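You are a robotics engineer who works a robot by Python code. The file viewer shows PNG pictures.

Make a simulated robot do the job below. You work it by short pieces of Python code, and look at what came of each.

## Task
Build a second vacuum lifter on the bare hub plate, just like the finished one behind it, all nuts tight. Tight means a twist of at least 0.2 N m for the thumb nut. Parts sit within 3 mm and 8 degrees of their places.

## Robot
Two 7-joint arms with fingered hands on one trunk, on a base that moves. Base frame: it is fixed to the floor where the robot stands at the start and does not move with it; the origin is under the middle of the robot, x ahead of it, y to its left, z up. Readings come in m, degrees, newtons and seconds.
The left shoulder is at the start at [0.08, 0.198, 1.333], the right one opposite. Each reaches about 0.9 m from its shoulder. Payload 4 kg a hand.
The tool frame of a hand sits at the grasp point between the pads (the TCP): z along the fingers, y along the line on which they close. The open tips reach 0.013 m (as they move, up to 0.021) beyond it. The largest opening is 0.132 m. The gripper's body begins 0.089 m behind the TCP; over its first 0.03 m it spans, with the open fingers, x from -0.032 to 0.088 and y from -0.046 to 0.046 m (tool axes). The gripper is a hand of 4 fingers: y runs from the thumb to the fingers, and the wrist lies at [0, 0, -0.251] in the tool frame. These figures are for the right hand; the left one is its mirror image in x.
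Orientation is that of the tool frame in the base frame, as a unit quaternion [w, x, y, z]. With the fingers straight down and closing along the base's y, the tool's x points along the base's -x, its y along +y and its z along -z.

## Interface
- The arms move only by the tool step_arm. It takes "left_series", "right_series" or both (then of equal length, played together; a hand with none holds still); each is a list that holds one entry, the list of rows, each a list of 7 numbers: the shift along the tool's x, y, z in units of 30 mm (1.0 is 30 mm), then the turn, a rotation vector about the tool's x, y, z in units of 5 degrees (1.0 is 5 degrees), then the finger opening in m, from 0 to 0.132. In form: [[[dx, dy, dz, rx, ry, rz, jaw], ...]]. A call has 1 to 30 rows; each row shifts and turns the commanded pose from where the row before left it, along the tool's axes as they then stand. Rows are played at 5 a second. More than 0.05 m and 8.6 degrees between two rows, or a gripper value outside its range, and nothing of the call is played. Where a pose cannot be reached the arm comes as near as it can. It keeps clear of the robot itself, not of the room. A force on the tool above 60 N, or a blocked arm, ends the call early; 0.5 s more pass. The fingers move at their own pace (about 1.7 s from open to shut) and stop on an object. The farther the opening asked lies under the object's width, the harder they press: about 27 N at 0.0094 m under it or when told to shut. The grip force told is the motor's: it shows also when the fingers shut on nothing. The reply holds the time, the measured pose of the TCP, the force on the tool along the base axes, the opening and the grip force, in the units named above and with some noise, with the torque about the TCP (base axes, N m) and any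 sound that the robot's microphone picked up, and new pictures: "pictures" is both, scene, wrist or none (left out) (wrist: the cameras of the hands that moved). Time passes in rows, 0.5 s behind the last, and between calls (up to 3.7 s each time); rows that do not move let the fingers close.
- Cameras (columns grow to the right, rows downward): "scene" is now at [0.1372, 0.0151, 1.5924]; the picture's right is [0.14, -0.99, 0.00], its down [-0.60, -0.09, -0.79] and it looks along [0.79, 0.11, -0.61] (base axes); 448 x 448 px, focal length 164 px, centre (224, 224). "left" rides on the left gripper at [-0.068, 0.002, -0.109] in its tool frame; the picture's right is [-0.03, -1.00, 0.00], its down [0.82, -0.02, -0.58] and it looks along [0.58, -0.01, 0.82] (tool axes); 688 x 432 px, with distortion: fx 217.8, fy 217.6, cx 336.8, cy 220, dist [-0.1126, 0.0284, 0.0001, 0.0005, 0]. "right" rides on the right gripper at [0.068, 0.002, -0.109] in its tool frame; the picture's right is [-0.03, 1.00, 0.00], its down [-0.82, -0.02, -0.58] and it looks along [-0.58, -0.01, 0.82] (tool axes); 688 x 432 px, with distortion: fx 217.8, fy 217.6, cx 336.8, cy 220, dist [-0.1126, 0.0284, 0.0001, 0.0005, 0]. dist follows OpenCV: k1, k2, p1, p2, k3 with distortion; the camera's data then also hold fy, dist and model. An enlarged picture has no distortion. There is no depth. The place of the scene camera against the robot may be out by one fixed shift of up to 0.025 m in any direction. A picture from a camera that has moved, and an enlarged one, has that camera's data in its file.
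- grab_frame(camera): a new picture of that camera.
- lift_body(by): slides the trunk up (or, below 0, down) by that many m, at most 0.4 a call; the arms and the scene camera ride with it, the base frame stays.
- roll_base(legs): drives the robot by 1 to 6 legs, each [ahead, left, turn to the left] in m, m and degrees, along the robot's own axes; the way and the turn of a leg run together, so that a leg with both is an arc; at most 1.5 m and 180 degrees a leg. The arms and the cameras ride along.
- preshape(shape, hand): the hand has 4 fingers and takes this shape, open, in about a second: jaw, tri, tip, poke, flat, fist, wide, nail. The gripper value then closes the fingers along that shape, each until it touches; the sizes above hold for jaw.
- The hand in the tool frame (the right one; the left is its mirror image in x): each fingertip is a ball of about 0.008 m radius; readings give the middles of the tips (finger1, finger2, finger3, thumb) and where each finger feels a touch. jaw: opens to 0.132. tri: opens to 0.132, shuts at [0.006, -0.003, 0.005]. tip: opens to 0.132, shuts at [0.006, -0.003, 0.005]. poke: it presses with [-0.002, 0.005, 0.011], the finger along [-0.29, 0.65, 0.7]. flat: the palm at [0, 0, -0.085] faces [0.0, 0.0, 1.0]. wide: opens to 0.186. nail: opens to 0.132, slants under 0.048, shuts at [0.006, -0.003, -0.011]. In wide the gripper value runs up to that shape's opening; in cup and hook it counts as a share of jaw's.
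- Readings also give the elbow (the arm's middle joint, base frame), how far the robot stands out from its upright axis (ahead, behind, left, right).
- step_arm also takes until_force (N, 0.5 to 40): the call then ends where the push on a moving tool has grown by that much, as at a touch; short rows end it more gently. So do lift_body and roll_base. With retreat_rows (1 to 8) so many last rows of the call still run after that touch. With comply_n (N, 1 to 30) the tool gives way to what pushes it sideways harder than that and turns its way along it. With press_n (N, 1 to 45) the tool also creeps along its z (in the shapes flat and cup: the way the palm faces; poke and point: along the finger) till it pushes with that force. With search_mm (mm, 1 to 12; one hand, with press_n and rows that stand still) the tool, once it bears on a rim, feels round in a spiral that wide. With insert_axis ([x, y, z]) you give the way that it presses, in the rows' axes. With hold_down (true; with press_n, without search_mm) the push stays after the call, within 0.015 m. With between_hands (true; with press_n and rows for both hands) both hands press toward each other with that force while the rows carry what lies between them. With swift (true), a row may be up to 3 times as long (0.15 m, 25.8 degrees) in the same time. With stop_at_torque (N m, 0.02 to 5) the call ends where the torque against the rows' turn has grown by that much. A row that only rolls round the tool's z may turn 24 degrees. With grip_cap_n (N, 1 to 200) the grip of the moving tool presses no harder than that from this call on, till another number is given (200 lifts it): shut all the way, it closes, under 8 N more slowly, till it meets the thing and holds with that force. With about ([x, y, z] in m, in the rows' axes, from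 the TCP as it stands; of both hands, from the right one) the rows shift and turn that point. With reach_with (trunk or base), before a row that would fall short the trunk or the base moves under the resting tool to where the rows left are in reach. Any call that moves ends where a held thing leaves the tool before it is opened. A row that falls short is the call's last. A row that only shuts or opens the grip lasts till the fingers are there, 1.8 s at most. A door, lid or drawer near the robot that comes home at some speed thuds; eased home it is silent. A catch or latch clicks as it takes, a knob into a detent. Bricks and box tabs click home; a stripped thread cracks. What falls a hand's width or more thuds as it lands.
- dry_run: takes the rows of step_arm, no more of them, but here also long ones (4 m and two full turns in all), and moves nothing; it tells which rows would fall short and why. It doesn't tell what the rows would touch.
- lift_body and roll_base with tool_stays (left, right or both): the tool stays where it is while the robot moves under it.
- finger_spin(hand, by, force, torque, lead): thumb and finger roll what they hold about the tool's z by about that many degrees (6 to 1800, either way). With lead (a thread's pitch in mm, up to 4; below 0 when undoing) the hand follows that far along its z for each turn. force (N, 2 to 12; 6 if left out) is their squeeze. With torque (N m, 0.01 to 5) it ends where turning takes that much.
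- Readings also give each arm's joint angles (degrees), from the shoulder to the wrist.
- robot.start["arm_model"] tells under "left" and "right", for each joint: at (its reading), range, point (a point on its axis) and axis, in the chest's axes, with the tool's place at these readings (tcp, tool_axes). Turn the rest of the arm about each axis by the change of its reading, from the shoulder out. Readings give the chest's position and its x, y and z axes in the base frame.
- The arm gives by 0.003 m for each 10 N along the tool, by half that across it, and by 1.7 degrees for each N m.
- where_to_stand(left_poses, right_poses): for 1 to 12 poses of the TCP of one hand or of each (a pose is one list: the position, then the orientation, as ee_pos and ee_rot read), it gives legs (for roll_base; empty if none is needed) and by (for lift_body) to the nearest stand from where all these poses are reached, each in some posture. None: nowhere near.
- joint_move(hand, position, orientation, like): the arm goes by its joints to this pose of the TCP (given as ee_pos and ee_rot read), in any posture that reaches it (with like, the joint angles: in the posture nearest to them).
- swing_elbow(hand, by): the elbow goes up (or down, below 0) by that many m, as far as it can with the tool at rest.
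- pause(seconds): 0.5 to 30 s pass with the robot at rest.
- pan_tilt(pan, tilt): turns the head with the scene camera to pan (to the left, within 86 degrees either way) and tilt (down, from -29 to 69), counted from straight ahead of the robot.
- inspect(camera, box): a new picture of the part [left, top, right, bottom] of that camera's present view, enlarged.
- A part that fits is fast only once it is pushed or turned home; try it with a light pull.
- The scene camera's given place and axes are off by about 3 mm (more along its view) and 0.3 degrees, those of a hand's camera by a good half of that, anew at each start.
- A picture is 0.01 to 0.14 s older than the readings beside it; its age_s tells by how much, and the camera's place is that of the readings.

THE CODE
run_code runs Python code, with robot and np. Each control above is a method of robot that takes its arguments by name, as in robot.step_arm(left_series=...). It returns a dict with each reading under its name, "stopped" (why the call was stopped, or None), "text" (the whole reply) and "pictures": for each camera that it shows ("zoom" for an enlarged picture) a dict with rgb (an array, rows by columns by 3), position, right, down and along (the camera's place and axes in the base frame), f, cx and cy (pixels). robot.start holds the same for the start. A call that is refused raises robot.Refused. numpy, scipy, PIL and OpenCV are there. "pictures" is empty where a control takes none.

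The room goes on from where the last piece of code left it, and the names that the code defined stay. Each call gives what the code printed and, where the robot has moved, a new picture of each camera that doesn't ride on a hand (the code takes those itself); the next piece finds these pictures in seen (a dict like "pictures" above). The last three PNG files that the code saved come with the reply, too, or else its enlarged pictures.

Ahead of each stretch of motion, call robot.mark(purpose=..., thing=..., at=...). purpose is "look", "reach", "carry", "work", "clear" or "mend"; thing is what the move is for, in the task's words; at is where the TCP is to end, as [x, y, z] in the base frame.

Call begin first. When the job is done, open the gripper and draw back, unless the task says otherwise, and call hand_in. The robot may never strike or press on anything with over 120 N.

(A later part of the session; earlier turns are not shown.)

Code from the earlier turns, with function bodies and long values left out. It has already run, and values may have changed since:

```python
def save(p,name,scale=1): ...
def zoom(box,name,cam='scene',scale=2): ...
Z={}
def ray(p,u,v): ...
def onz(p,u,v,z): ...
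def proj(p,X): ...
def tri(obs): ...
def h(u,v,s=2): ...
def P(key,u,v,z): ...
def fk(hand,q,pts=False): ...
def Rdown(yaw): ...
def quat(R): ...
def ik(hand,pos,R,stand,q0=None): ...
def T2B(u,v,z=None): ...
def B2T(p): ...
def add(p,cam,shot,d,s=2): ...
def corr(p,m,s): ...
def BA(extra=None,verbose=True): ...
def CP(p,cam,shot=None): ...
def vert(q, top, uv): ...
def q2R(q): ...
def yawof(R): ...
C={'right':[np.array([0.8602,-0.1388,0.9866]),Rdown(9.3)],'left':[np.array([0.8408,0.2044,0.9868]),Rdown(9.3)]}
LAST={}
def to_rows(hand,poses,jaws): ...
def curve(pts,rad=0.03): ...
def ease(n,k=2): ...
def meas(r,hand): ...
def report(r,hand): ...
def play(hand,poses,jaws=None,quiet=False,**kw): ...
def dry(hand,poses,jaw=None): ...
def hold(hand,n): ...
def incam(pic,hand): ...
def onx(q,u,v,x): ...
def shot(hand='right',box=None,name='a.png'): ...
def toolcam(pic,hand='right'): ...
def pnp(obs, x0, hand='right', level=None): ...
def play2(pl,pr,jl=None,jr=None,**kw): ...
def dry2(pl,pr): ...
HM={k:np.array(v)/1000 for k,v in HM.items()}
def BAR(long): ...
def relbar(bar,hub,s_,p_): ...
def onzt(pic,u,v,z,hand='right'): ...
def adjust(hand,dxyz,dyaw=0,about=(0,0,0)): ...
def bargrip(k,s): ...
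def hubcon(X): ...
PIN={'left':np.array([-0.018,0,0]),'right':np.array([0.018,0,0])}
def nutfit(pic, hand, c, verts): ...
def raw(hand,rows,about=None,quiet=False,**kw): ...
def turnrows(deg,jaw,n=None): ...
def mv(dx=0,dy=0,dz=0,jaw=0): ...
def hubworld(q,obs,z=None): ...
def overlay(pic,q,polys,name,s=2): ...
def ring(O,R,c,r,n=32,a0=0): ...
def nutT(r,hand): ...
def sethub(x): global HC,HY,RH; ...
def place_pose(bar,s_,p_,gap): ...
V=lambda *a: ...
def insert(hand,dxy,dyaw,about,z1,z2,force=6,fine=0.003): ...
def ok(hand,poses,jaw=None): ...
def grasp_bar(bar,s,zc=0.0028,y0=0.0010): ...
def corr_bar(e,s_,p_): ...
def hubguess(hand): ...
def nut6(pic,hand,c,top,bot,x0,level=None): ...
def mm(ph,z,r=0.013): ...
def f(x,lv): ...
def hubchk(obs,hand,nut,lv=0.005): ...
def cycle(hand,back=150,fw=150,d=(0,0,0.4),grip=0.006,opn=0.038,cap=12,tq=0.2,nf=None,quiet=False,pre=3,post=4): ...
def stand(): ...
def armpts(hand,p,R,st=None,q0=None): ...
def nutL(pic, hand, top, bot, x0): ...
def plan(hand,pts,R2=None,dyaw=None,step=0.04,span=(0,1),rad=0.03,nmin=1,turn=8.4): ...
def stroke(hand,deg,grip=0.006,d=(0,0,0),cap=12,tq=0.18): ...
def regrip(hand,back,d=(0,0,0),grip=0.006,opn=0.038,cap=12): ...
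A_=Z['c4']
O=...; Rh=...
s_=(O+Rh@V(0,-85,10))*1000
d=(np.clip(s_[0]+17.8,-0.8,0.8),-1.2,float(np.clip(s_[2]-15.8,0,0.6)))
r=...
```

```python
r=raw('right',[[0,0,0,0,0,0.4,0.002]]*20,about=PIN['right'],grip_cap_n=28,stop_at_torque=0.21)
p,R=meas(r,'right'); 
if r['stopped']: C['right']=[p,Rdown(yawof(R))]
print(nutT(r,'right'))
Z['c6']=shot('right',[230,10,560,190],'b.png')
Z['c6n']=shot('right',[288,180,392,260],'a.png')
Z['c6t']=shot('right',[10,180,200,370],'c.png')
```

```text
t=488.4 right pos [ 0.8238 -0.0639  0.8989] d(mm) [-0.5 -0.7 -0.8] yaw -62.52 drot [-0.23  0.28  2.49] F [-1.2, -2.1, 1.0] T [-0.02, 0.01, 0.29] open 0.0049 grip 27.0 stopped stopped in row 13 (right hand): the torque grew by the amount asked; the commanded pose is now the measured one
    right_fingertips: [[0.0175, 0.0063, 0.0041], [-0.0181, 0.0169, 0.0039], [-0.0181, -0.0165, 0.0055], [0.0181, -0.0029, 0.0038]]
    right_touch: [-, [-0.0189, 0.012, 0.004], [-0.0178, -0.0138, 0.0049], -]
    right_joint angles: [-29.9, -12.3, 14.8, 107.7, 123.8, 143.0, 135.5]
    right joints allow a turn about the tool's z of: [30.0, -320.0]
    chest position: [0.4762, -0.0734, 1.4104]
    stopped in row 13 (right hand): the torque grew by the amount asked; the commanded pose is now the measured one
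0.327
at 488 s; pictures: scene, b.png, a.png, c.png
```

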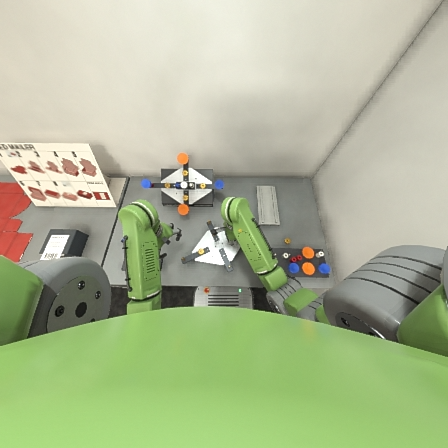

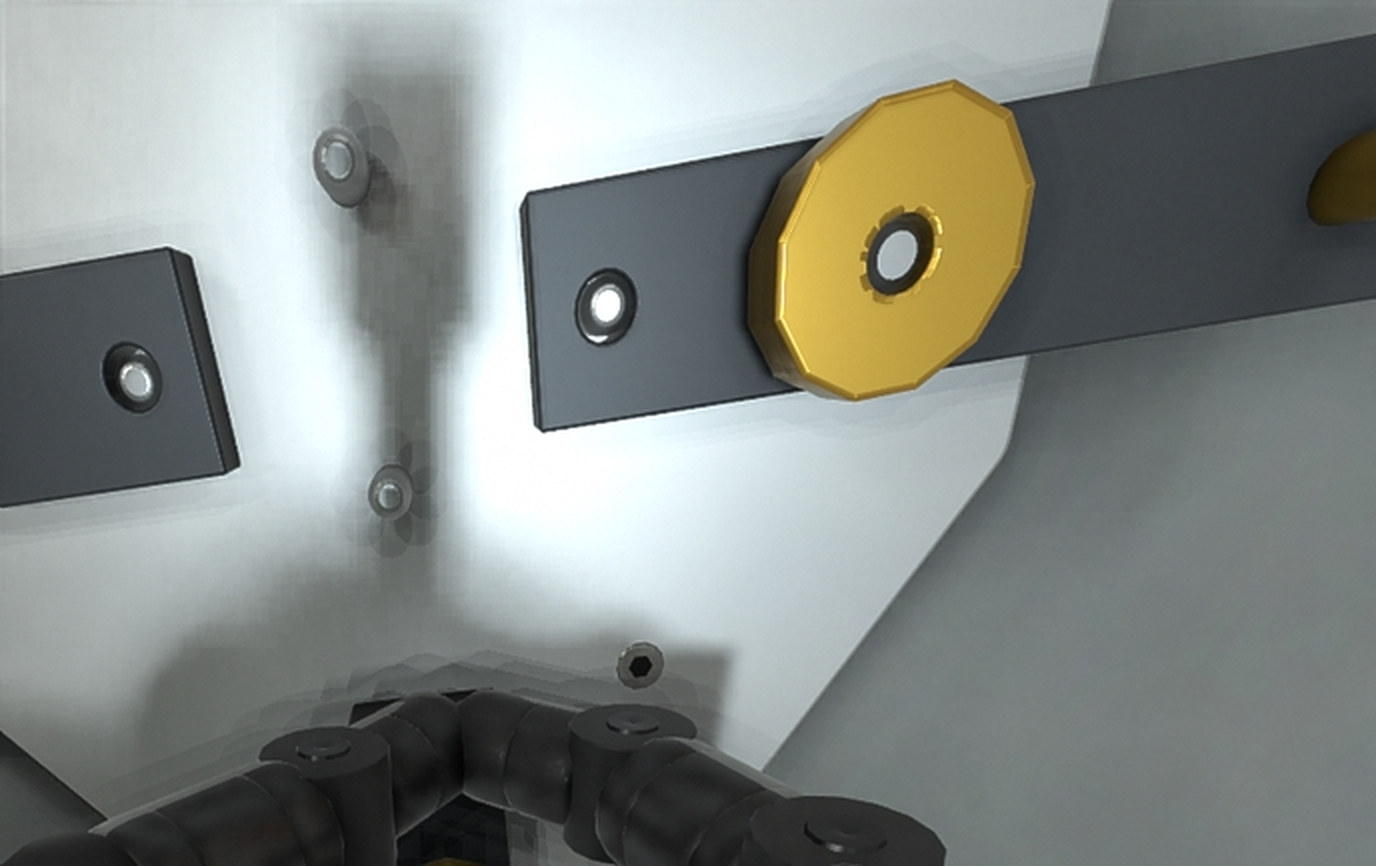

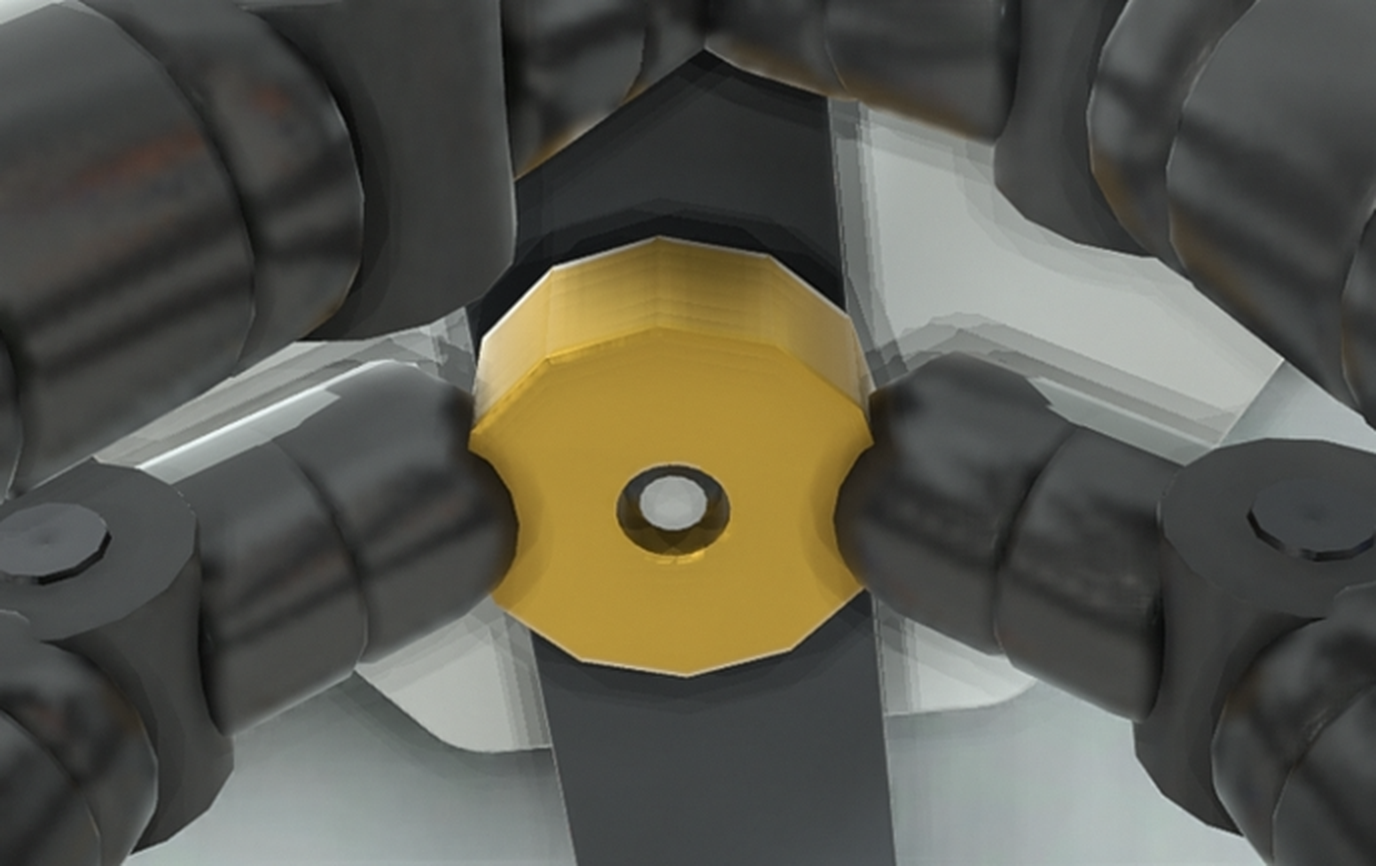

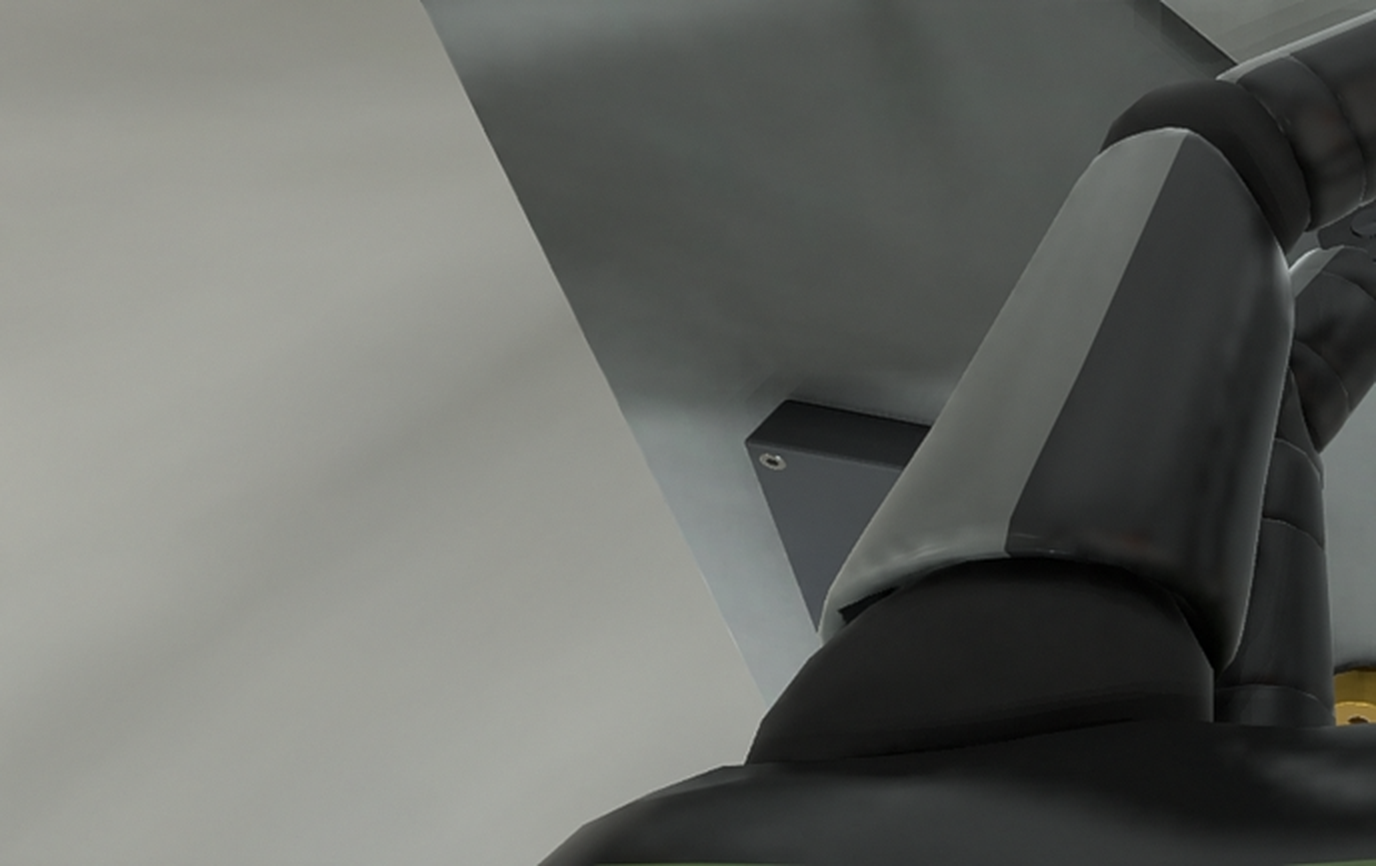

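```python
A_=Z['c6']
O,Rh=hubchk([(A_,HM['sB'],897,256),(A_,HM['pB'],606,302),(A_,HM['scrB'],640,666),(A_,HM['cL'],337,158),(A_,HM['cR'],389,495),(A_,HM['pF'],135,380)],'right',(0,-85))
PIN['right']=np.array([0.018,0,0])
n3=np.array([0.858,-0.321,0.8746])
RT=Rdown(10); pT=n3+[0.001,0,0.040]-RT@PIN['right']
p0=C['right'][0]
ps=plan('right',[np.r_[p0[:2],0.962],np.r_[pT[:2],0.962],pT],R2=RT,step=0.048,span=(0.15,0.85),rad=0.03)
if ok('right',ps):
    robot.mark(purpose='clear',thing='thumb nut',at=[float(x) for x in np.r_[p0[:2],0.95]])
    r=play('right',hold('right',3),0.038,quiet=True)
    robot.mark(purpose='reach',thing='thumb nut',at=[float(x) for x in pT-[0,0,0.037]])
    r=play('right',ps+[ps[-1]]*2,0.04)
Z['n3w']=shot('right',None,'b.png')
uv=proj(toolcam(Z['n3w'],'right'),V(18,1,40))[0]; print(uv)
Z['n3']=shot('right',[int(uv[0])-48,int(uv[1])-30,int(uv[0])+48,int(uv[1])+30],'a.png')
```

```text
pnp [67.43 -8.21 24.86] yaw,tilt [95.98  0.    0.1 ] rms 0.46
stud at bar top [-17.13   0.65  15.01] hub world [ 0.7853 -0.008   0.874 ] 33.47
t=492.5 right pos [ 0.8637 -0.2431  0.9615] d(mm) [-13.   74.8  46.9] yaw -8.49 drot [ -0.11  -0.01 -18.49] F [0.2, -0.5, 0.9] T [-0.05, -0.03, 0.03] open 0.0395 grip 0.0 stopped None
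    right_fingertips: [[0.0181, 0.0284, 0.0061], [-0.0177, 0.0276, 0.0056], [-0.0185, -0.0276, 0.0051], [0.0178, -0.0284, 0.0049]]
    right_joint angles: [6.6, -35.7, 50.5, 98.7, 118.2, 149.9, 39.2]
    right hand out of reach, approached as far as the arm can: row 10 (row 10: the arm would meet the robot's body; short by 0.004 m and 1.0 degrees)
    right joints allow a turn about the tool's z of: [140.0, 0.0]
    chest position: [0.4771, -0.0739, 1.4129]
[337.6253 152.9584]
at 492 s; pictures: scene, b.png, a.png
```

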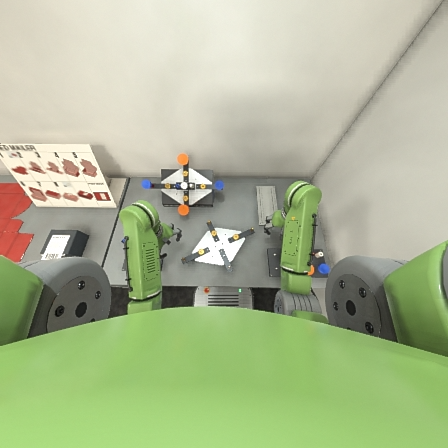

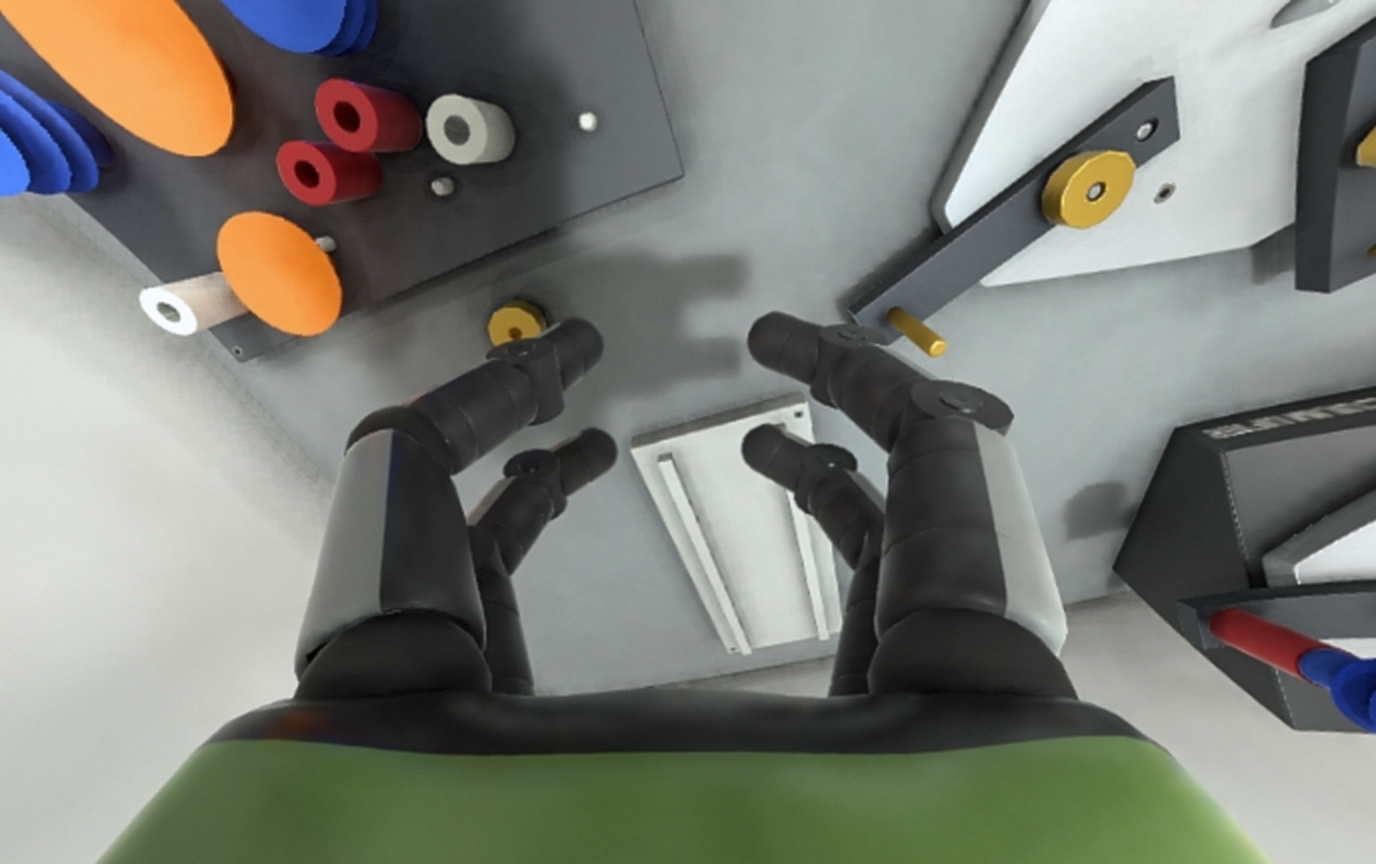

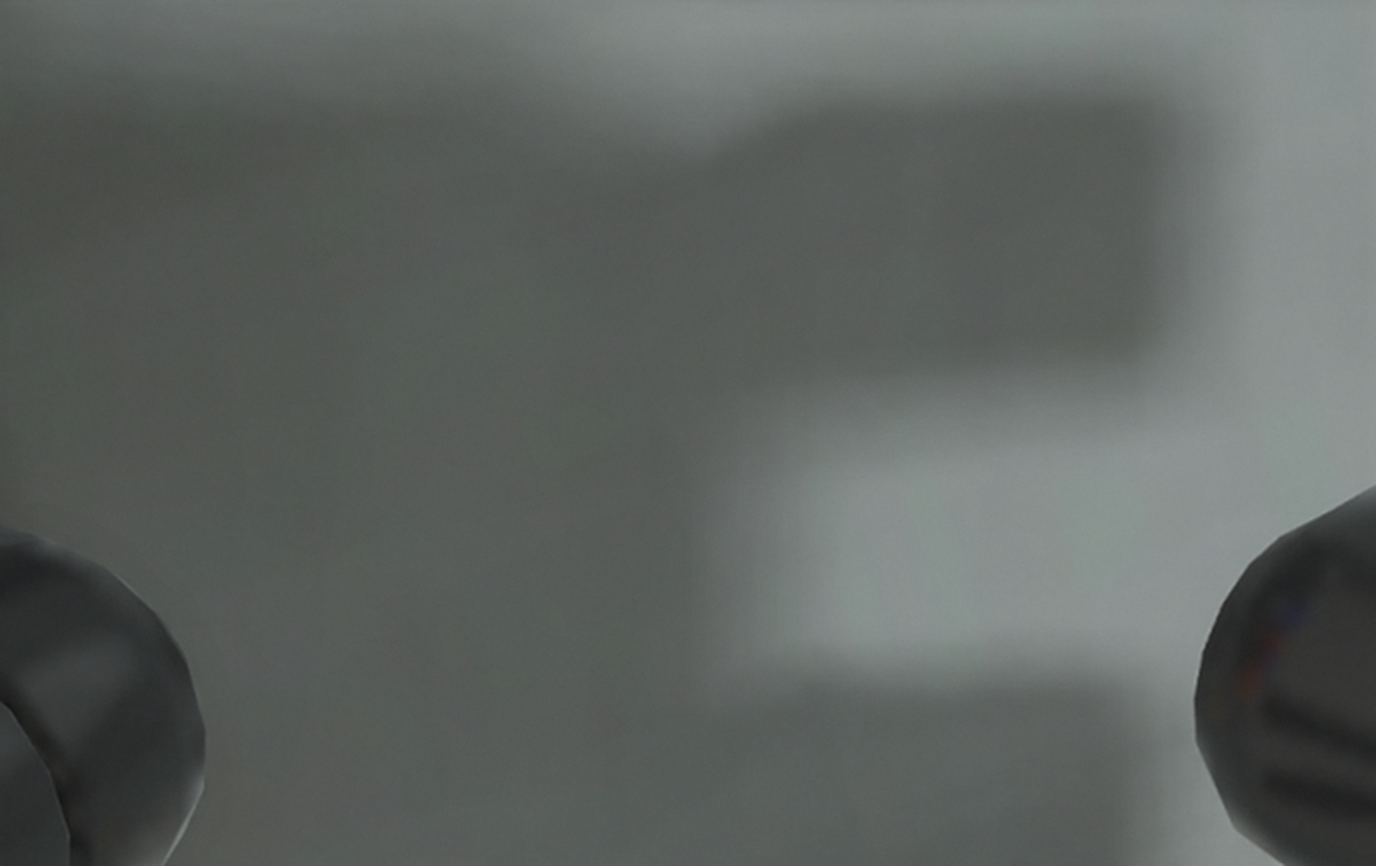

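```python
p,R=meas(LAST['r'],'right'); C['right']=[p,Rdown(yawof(R))]
Z['T1']=shot('right',[120,20,320,145],'a.png')
Z['T2']=shot('right',[40,80,220,195],'b.png')
Z['T3']=shot('right',[0,0,200,125],'c.png')
```

```text
at 492 s; pictures: a.png, b.png, c.png
```

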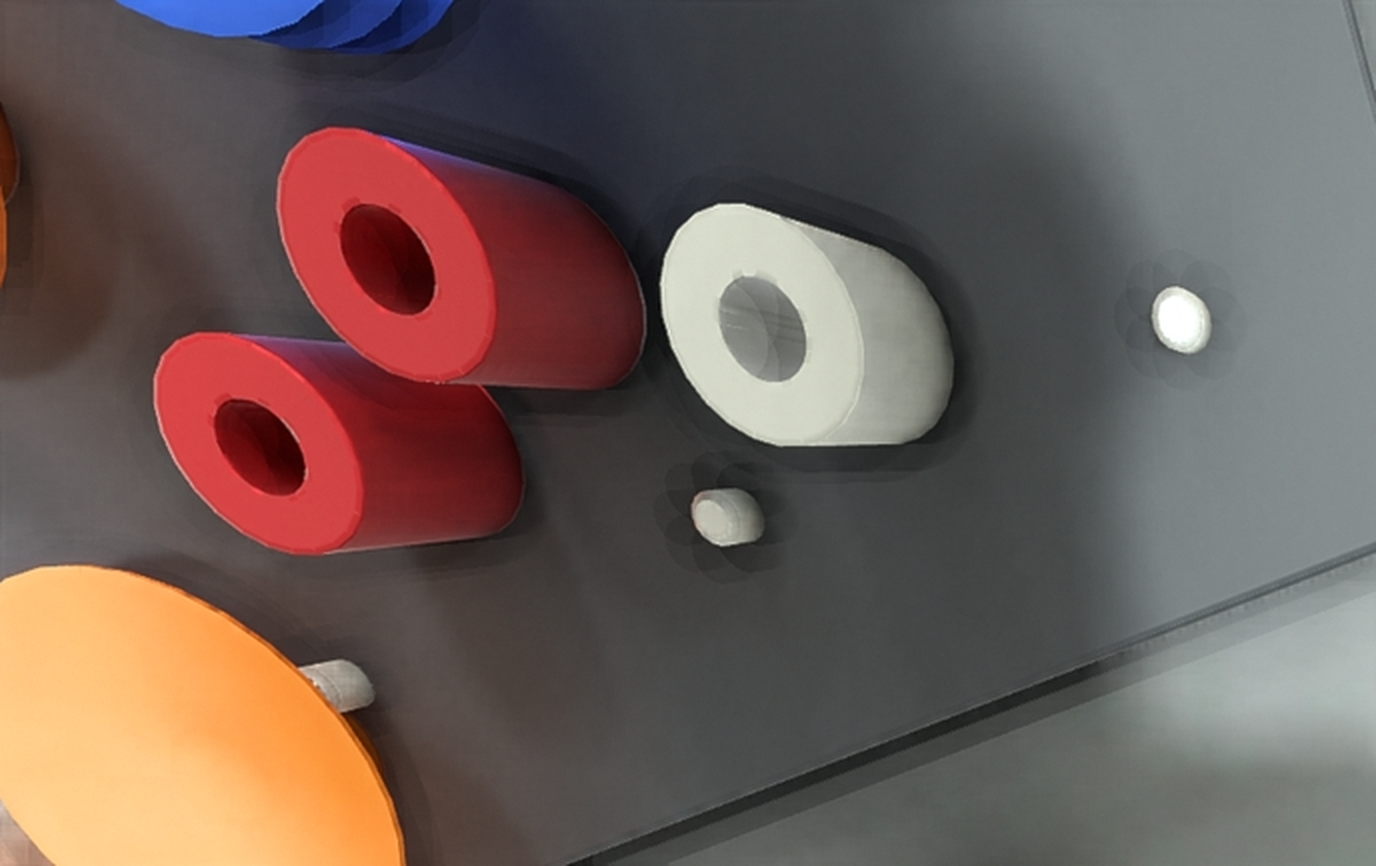

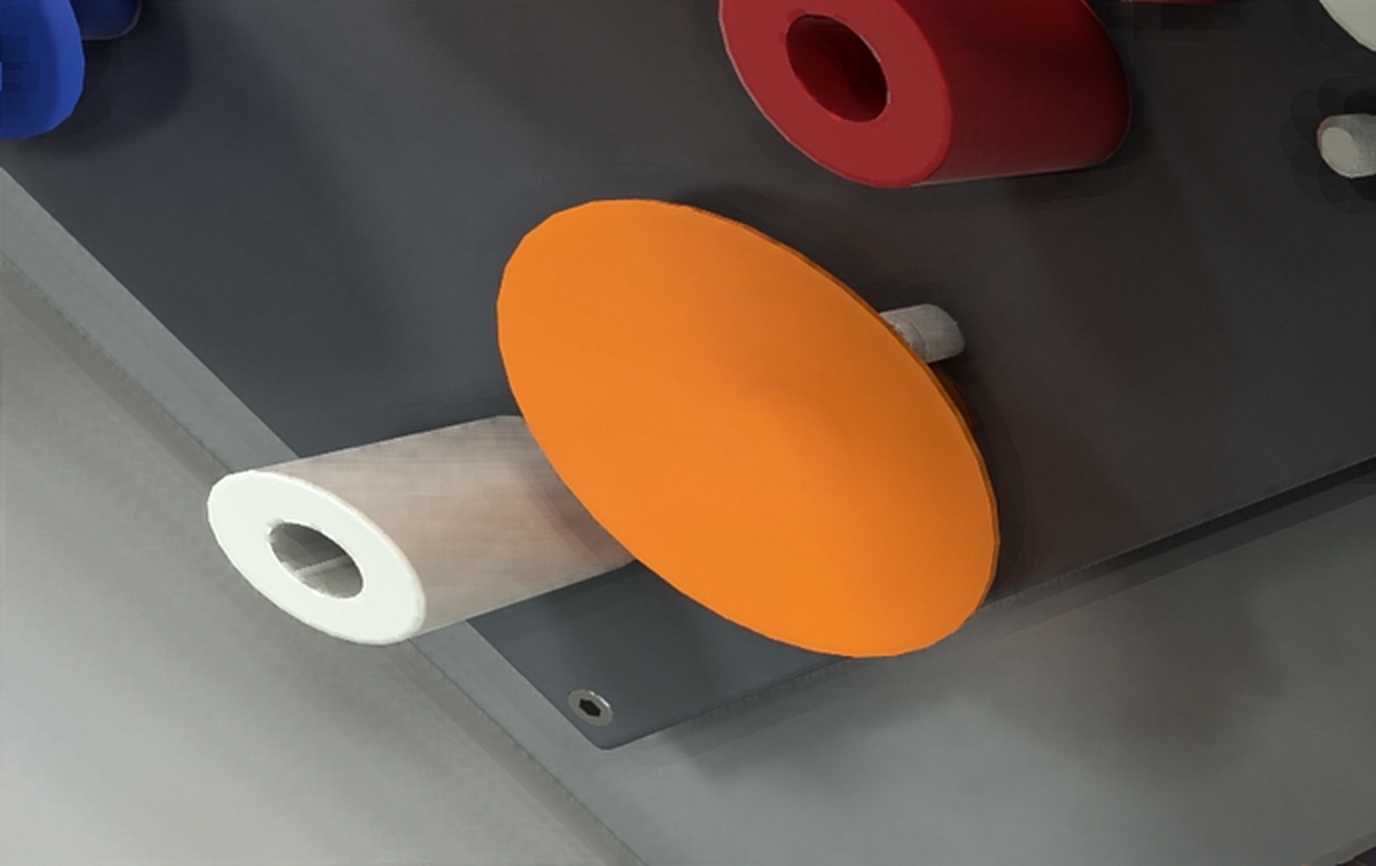

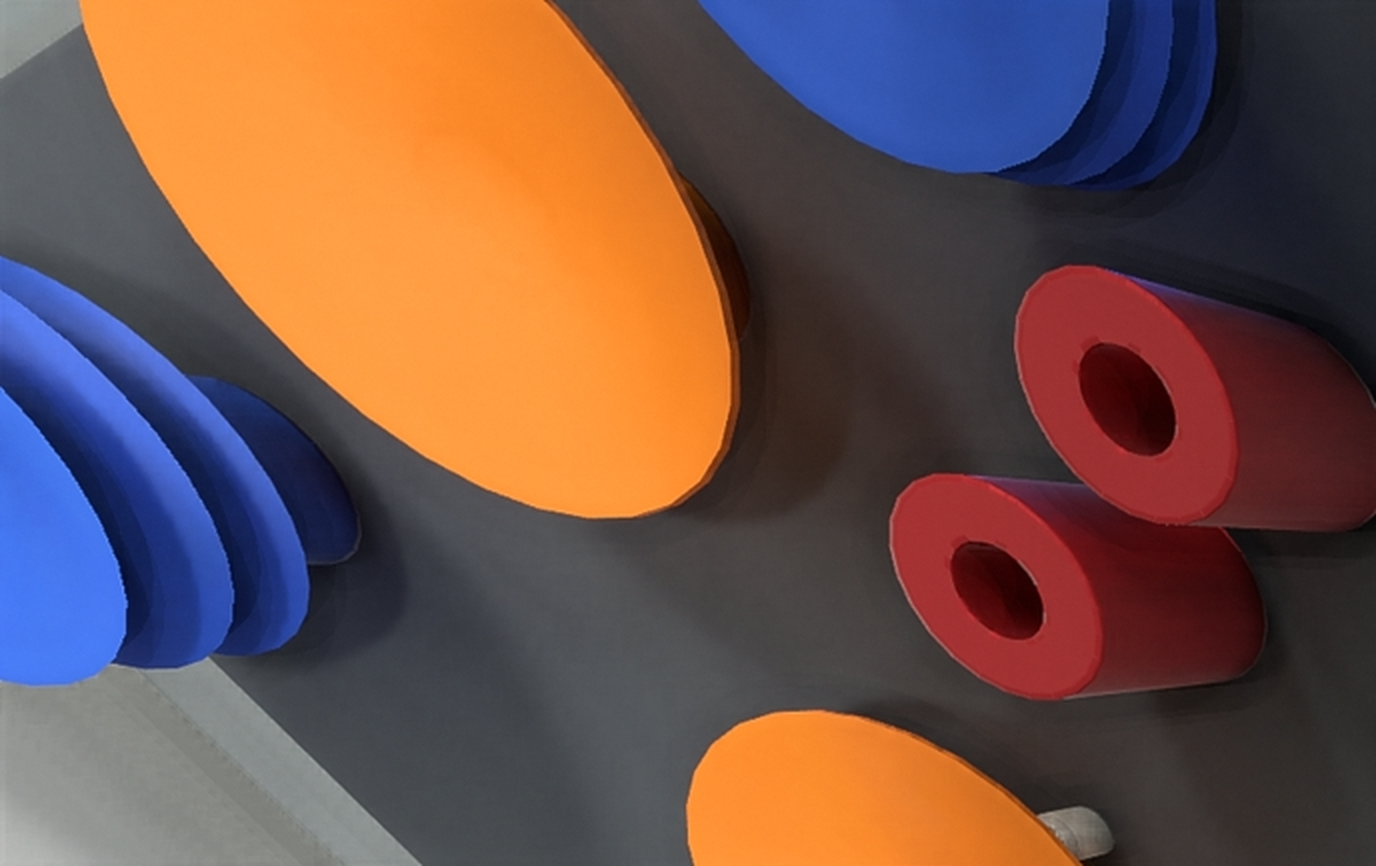

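```python
q1,q2,q3=[CP(Z[k],'right') for k in ('T1','T2','T3')]; qs=CP(Z['S13'],'scene'); qc=CP(Z['c5'],'right'); qw=CP(Z['n3w'],'right')
F={'w1':[(q1,762,328),(qs,229,391),(qc,261,625)],'r1':[(q1,388,259),(qs,329,439),(qc,218,636)],'r2':[(q1,260,446),(qs,397,417),(qc,227,662)],'w2':[(q2,316,560),(qs,659,371)],
'pegA':[(q1,1180,320),(qs,97,378),(qc,328,561)],'pegB':[(q1,712,520),(qs,274,382)],'scr':[(q2,589,707),(qs,663,328)],'n3':[(qw,515,332),(qs,252,212)]}
TR={}
for k,v in F.items():
    X,e=tri([(q,*h(u,w)) for q,u,w in v]); TR[k]=X; print(k,X.round(4),B2T(X).round(4),np.round(np.array(e)*1000,1))
save(Z['c5'],'a.png',2)
```

```text
w1 [ 0.7772 -0.3037  0.9029] [ 0.7252 -0.4127  0.9029] [0.2 0.7 0.5]
r1 [ 0.7656 -0.339   0.902 ] [ 0.7087 -0.446   0.902 ] [0.5 0.8 0.5]
r2 [ 0.7775 -0.3623  0.9035] [ 0.717  -0.4707  0.9035] [0.2 0.2 0.1]
w2 [ 0.8092 -0.4538  0.9056] [ 0.7352 -0.5659  0.9056] [0.8 0.8]
pegA [ 0.7817 -0.2639  0.8795] [ 0.7354 -0.3739  0.8795] [0.5 0.3 0.7]
pegB [ 0.7913 -0.3292  0.8781] [ 0.7355 -0.44    0.8781] [0.4 0.4]
scr [ 0.8364 -0.4732  0.876 ] [ 0.7593 -0.589   0.876 ] [1. 1.]
n3 [ 0.859  -0.3232  0.8712] [ 0.8034 -0.4438  0.8712] [0. 0.]
at 492 s; pictures: a.png
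```

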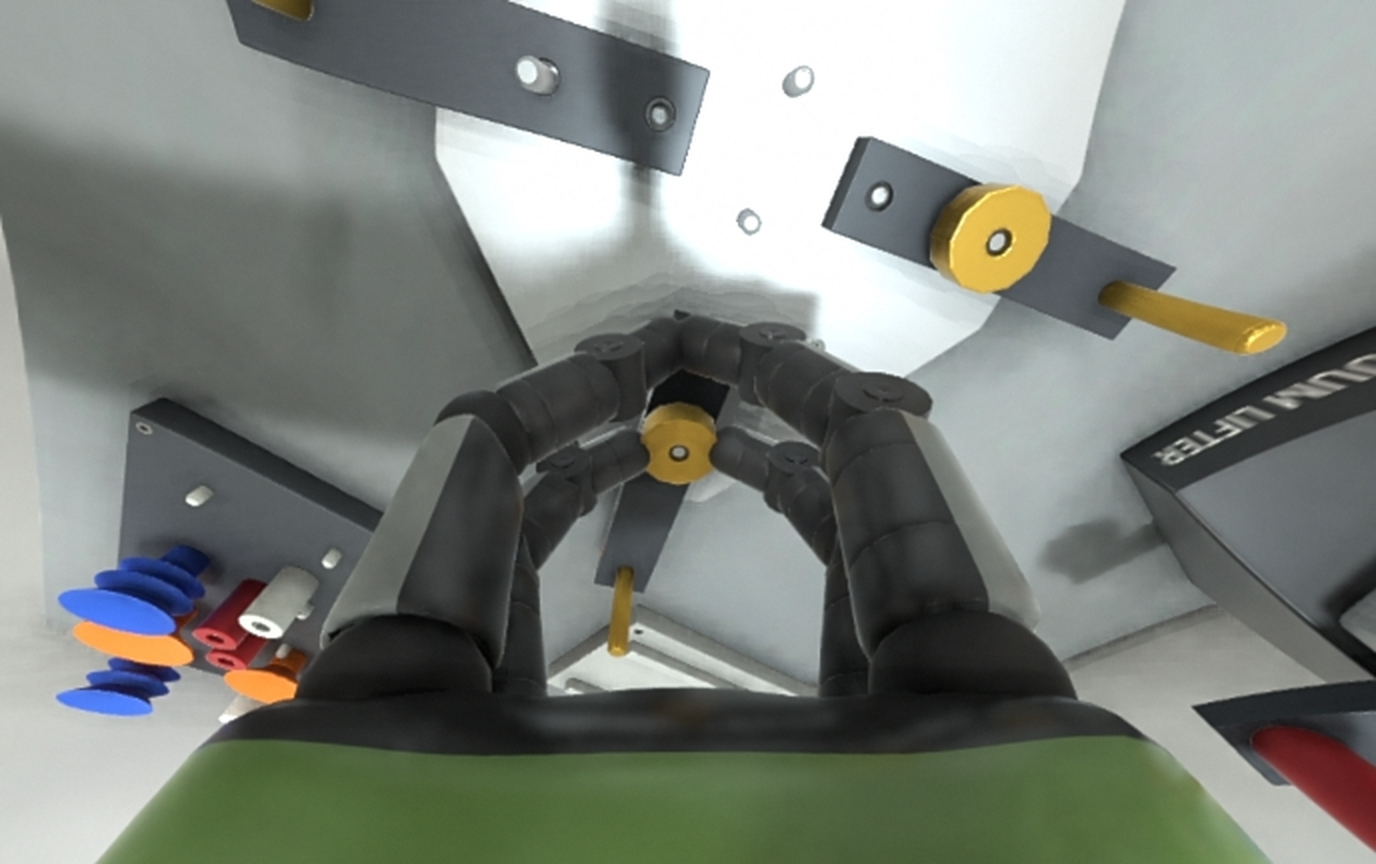

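```python
robot.mark(purpose='reach',thing='thumb nut',at=[float(x) for x in pT-[0,0,0.037]])
r=robot.roll_base(legs=[[-0.13,0,0]],tool_stays='both'); LAST['r']=r
print(r['text'])
for hd in ('left','right'):
    p,R=meas(r,hd); C[hd]=[p,R]
Z['S14']=zoom([100,100,360,360],'a.png')
```

```text
t: 495.7
left_ee_pos: [0.7321, 0.1899, 0.9599]
left_ee_rot: [0.0, -0.542, 0.84, 0.004]
left_ft_force: [0.3, 0.1, 0.5]
left_ft_torque: [0.0, -0.01, 0.02]
left_opening: 0.0598
left_grasp_force: 0.1
left_shape: nail
left_fingertips: [[-0.0177, 0.0376, -0.0036], [0.0178, 0.0376, -0.0027], [0.0176, -0.0381, -0.0037], [-0.0189, -0.0382, -0.003]]
left_joint angles: [3.5, -20.0, 46.1, 87.8, 116.9, 151.0, -100.0]
left_elbow: [0.4432, 0.1249, 1.1243]
right_ee_pos: [0.864, -0.2428, 0.9612]
right_ee_rot: [-0.002, 0.074, 0.997, 0.0]
right_ft_force: [0.1, 0.4, -0.4]
right_ft_torque: [0.03, 0.03, -0.03]
right_opening: 0.0395
right_grasp_force: 0.0
right_shape: jaw
right_fingertips: [[0.0181, 0.0284, 0.0061], [-0.0177, 0.0276, 0.0056], [-0.0185, -0.0276, 0.0051], [0.0178, -0.0284, 0.0049]]
right_joint angles: [4.5, -6.8, 42.5, 76.4, 120.8, 146.7, 44.0]
right_elbow: [0.5686, -0.2717, 1.1327]
trunk travel left (down, up): [-0.824, 0.016]
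robot x, y, heading: [0.3515, -0.0946, 9.0]
stands out: [0.544, 0.275, 0.305, 0.299]
chest position: [0.3515, -0.0941, 1.4141]
chest axes: [[0.987, 0.1609, -0.0022], [-0.1609, 0.987, 0.0], [0.0022, 0.0003, 1.0]]
head pan, tilt: [0.0, 66.0]
at 496 s; pictures: scene, a.png
```

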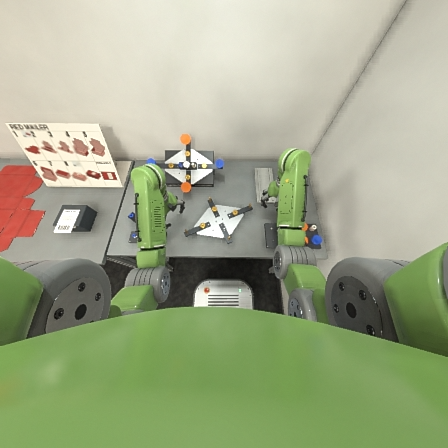

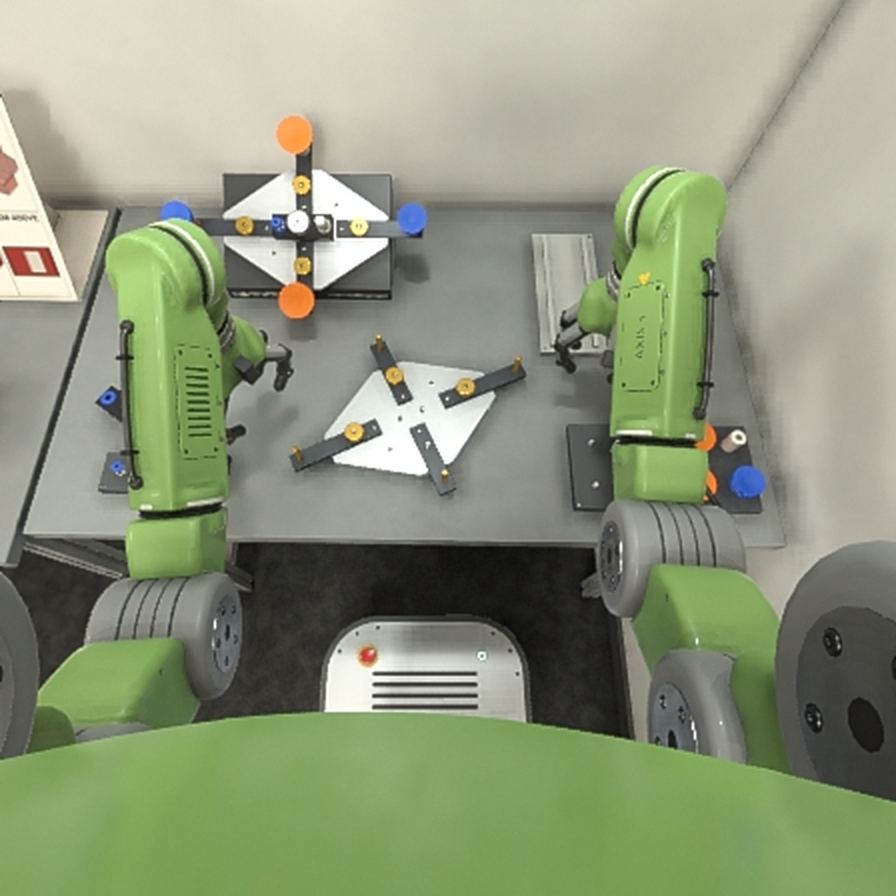

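```python
n3=np.array([0.8585,-0.322,0.8746])
RT=Rdown(10); pT=n3+[0,0,0.040]-RT@PIN['right']
p0=C['right'][0]
ps=plan('right',[np.r_[pT[:2],0.955],pT],R2=RT,step=0.035,span=(0,0.85),rad=0.035)
if ok('right',ps):
    r=play('right',ps+[ps[-1]]*2,0.04)
Z['n3w']=shot('right',None,'b.png')
Z['n3']=shot('right',[290,123,386,183],'a.png')
```

```text
t=497.4 right pos [ 0.8752 -0.3198  0.9146] d(mm) [-1.  -0.9 -0. ] yaw 10.21 drot [ 0.   -0.    0.21] F [-0.4, -0.1, 0.1] T [0.02, 0.03, 0.0] open 0.0395 grip 0.1 stopped None
    right_mean force: [-0.03, 0.34, 0.54]
    right_fingertips: [[0.0181, 0.0284, 0.0061], [-0.0177, 0.0276, 0.0056], [-0.0185, -0.0276, 0.0051], [0.0178, -0.0284, 0.0049]]
    right_joint angles: [15.1, -3.1, 35.9, 72.6, 130.7, 133.4, 24.7]
    right joints allow a turn about the tool's z of: [150.0, -210.0]
    chest position: [0.3529, -0.0937, 1.4104]
at 497 s; pictures: scene, b.png, a.png
```

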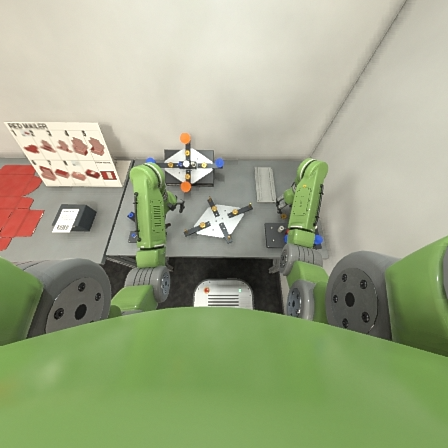

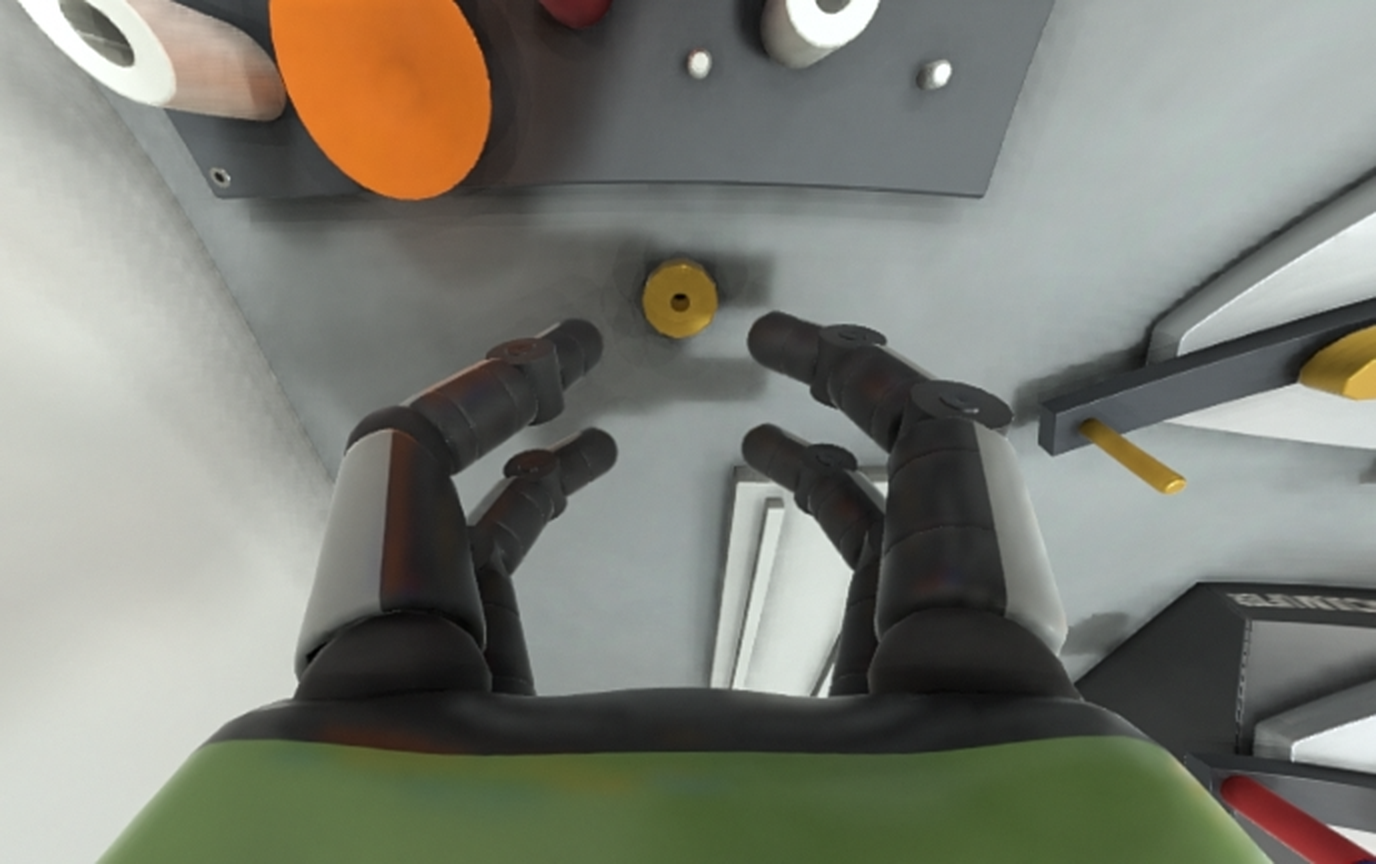

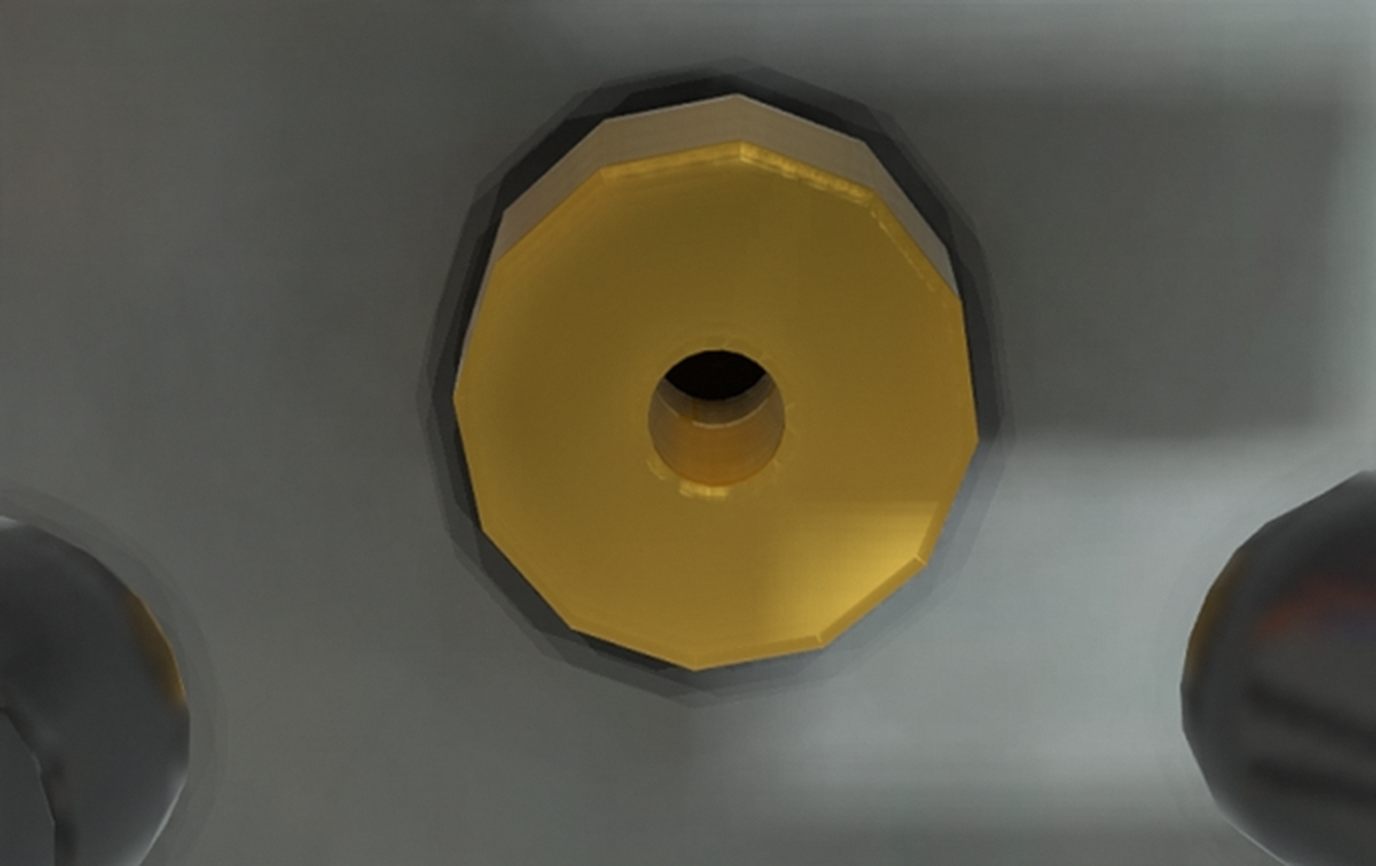

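```python
X,da=nutL(Z['n3'],'right',{15:(741,139),45:(876,190),75:(961,302),105:(979,438),135:(926,565),165:(821,649),195:(694,671),225:(572,628),255:(482,528),285:(453,398),315:(496,264),-15:(601,167)},{15:(738,94),45:(863,141),-15:(604,120),-45:(504,212),75:(946,248)},[0.018,0,0.04])
p,R=meas(LAST['r'],'right'); print(p+R@X)
Z['T4']=shot('right',[0,0,280,120],'b.png')
hand='right'; p0,R0=C[hand]
d=R0@(X-np.array([0.0182,0.0008,0.0028]))
pT,RT=adjust(hand,d,-da,PIN[hand])
robot.mark(purpose='reach',thing='thumb nut',at=[float(x) for x in pT])
ps=[adjust(hand,np.r_[d[:2]*min(1,t*1.5),d[2]*t],-da*min(1,t*1.5),PIN[hand]) for t in ease(5)]
if np.linalg.norm(d[:2])<0.01 and 0.035<-d[2]<0.040 and ok(hand,ps):
    r=play(hand,ps+[ps[-1]],0.038,until_force=5)
    if not r['stopped']:
        r=play(hand,hold(hand,4),0.006,grip_cap_n=12)
Z['n3g']=shot('right',[290,140,386,200],'a.png')
```

```text
nut top [18.99  2.7  39.63] turn -9.0 rms 0.85
[ 0.856  -0.3205  0.875 ]
t=499.5 right pos [ 0.8743 -0.3148  0.8795] d(mm) [-0.1 -0.4  1.7] yaw 18.76 drot [ 0.   -0.   -0.23] F [-0.3, -0.2, 1.1] T [0.01, -0.05, -0.03] open 0.0381 grip 0.0 stopped None
    right_fingertips: [[0.0177, 0.0273, 0.006], [-0.0178, 0.0268, 0.0051], [-0.0185, -0.0276, 0.0051], [0.0182, -0.0275, 0.0046]]
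    right_joint angles: [14.5, -2.1, 31.0, 71.2, 136.5, 124.5, 22.4]
    right joints allow a turn about the tool's z of: [150.0, -200.0]
    chest position: [0.353, -0.0936, 1.4104]
t=501.5 right pos [ 0.8743 -0.3149  0.8794] d(mm) [-0.1 -0.5  1.6] yaw 18.76 drot [ 0.   -0.   -0.23] F [-0.2, -0.1, -0.2] T [-0.02, 0.0, 0.01] open 0.0174 grip 12.0 stopped None
    right_mean force: [0.01, -0.14, 0.15]
    right_fingertips: [[0.0181, 0.0185, 0.0053], [-0.0181, 0.0061, 0.0009], [-0.018, -0.0058, 0.0008], [0.018, -0.0171, 0.0047]]
    right_touch: [[0.0179, 0.0123, 0.0046], -, -, [0.0189, -0.0123, 0.005]]
    right_joint angles: [14.5, -2.1, 31.0, 71.2, 136.5, 124.5, 22.5]
    right joints allow a turn about the tool's z of: [150.0, -200.0]
    chest position: [0.3531, -0.0936, 1.4104]
at 502 s; pictures: scene, b.png, a.png
```

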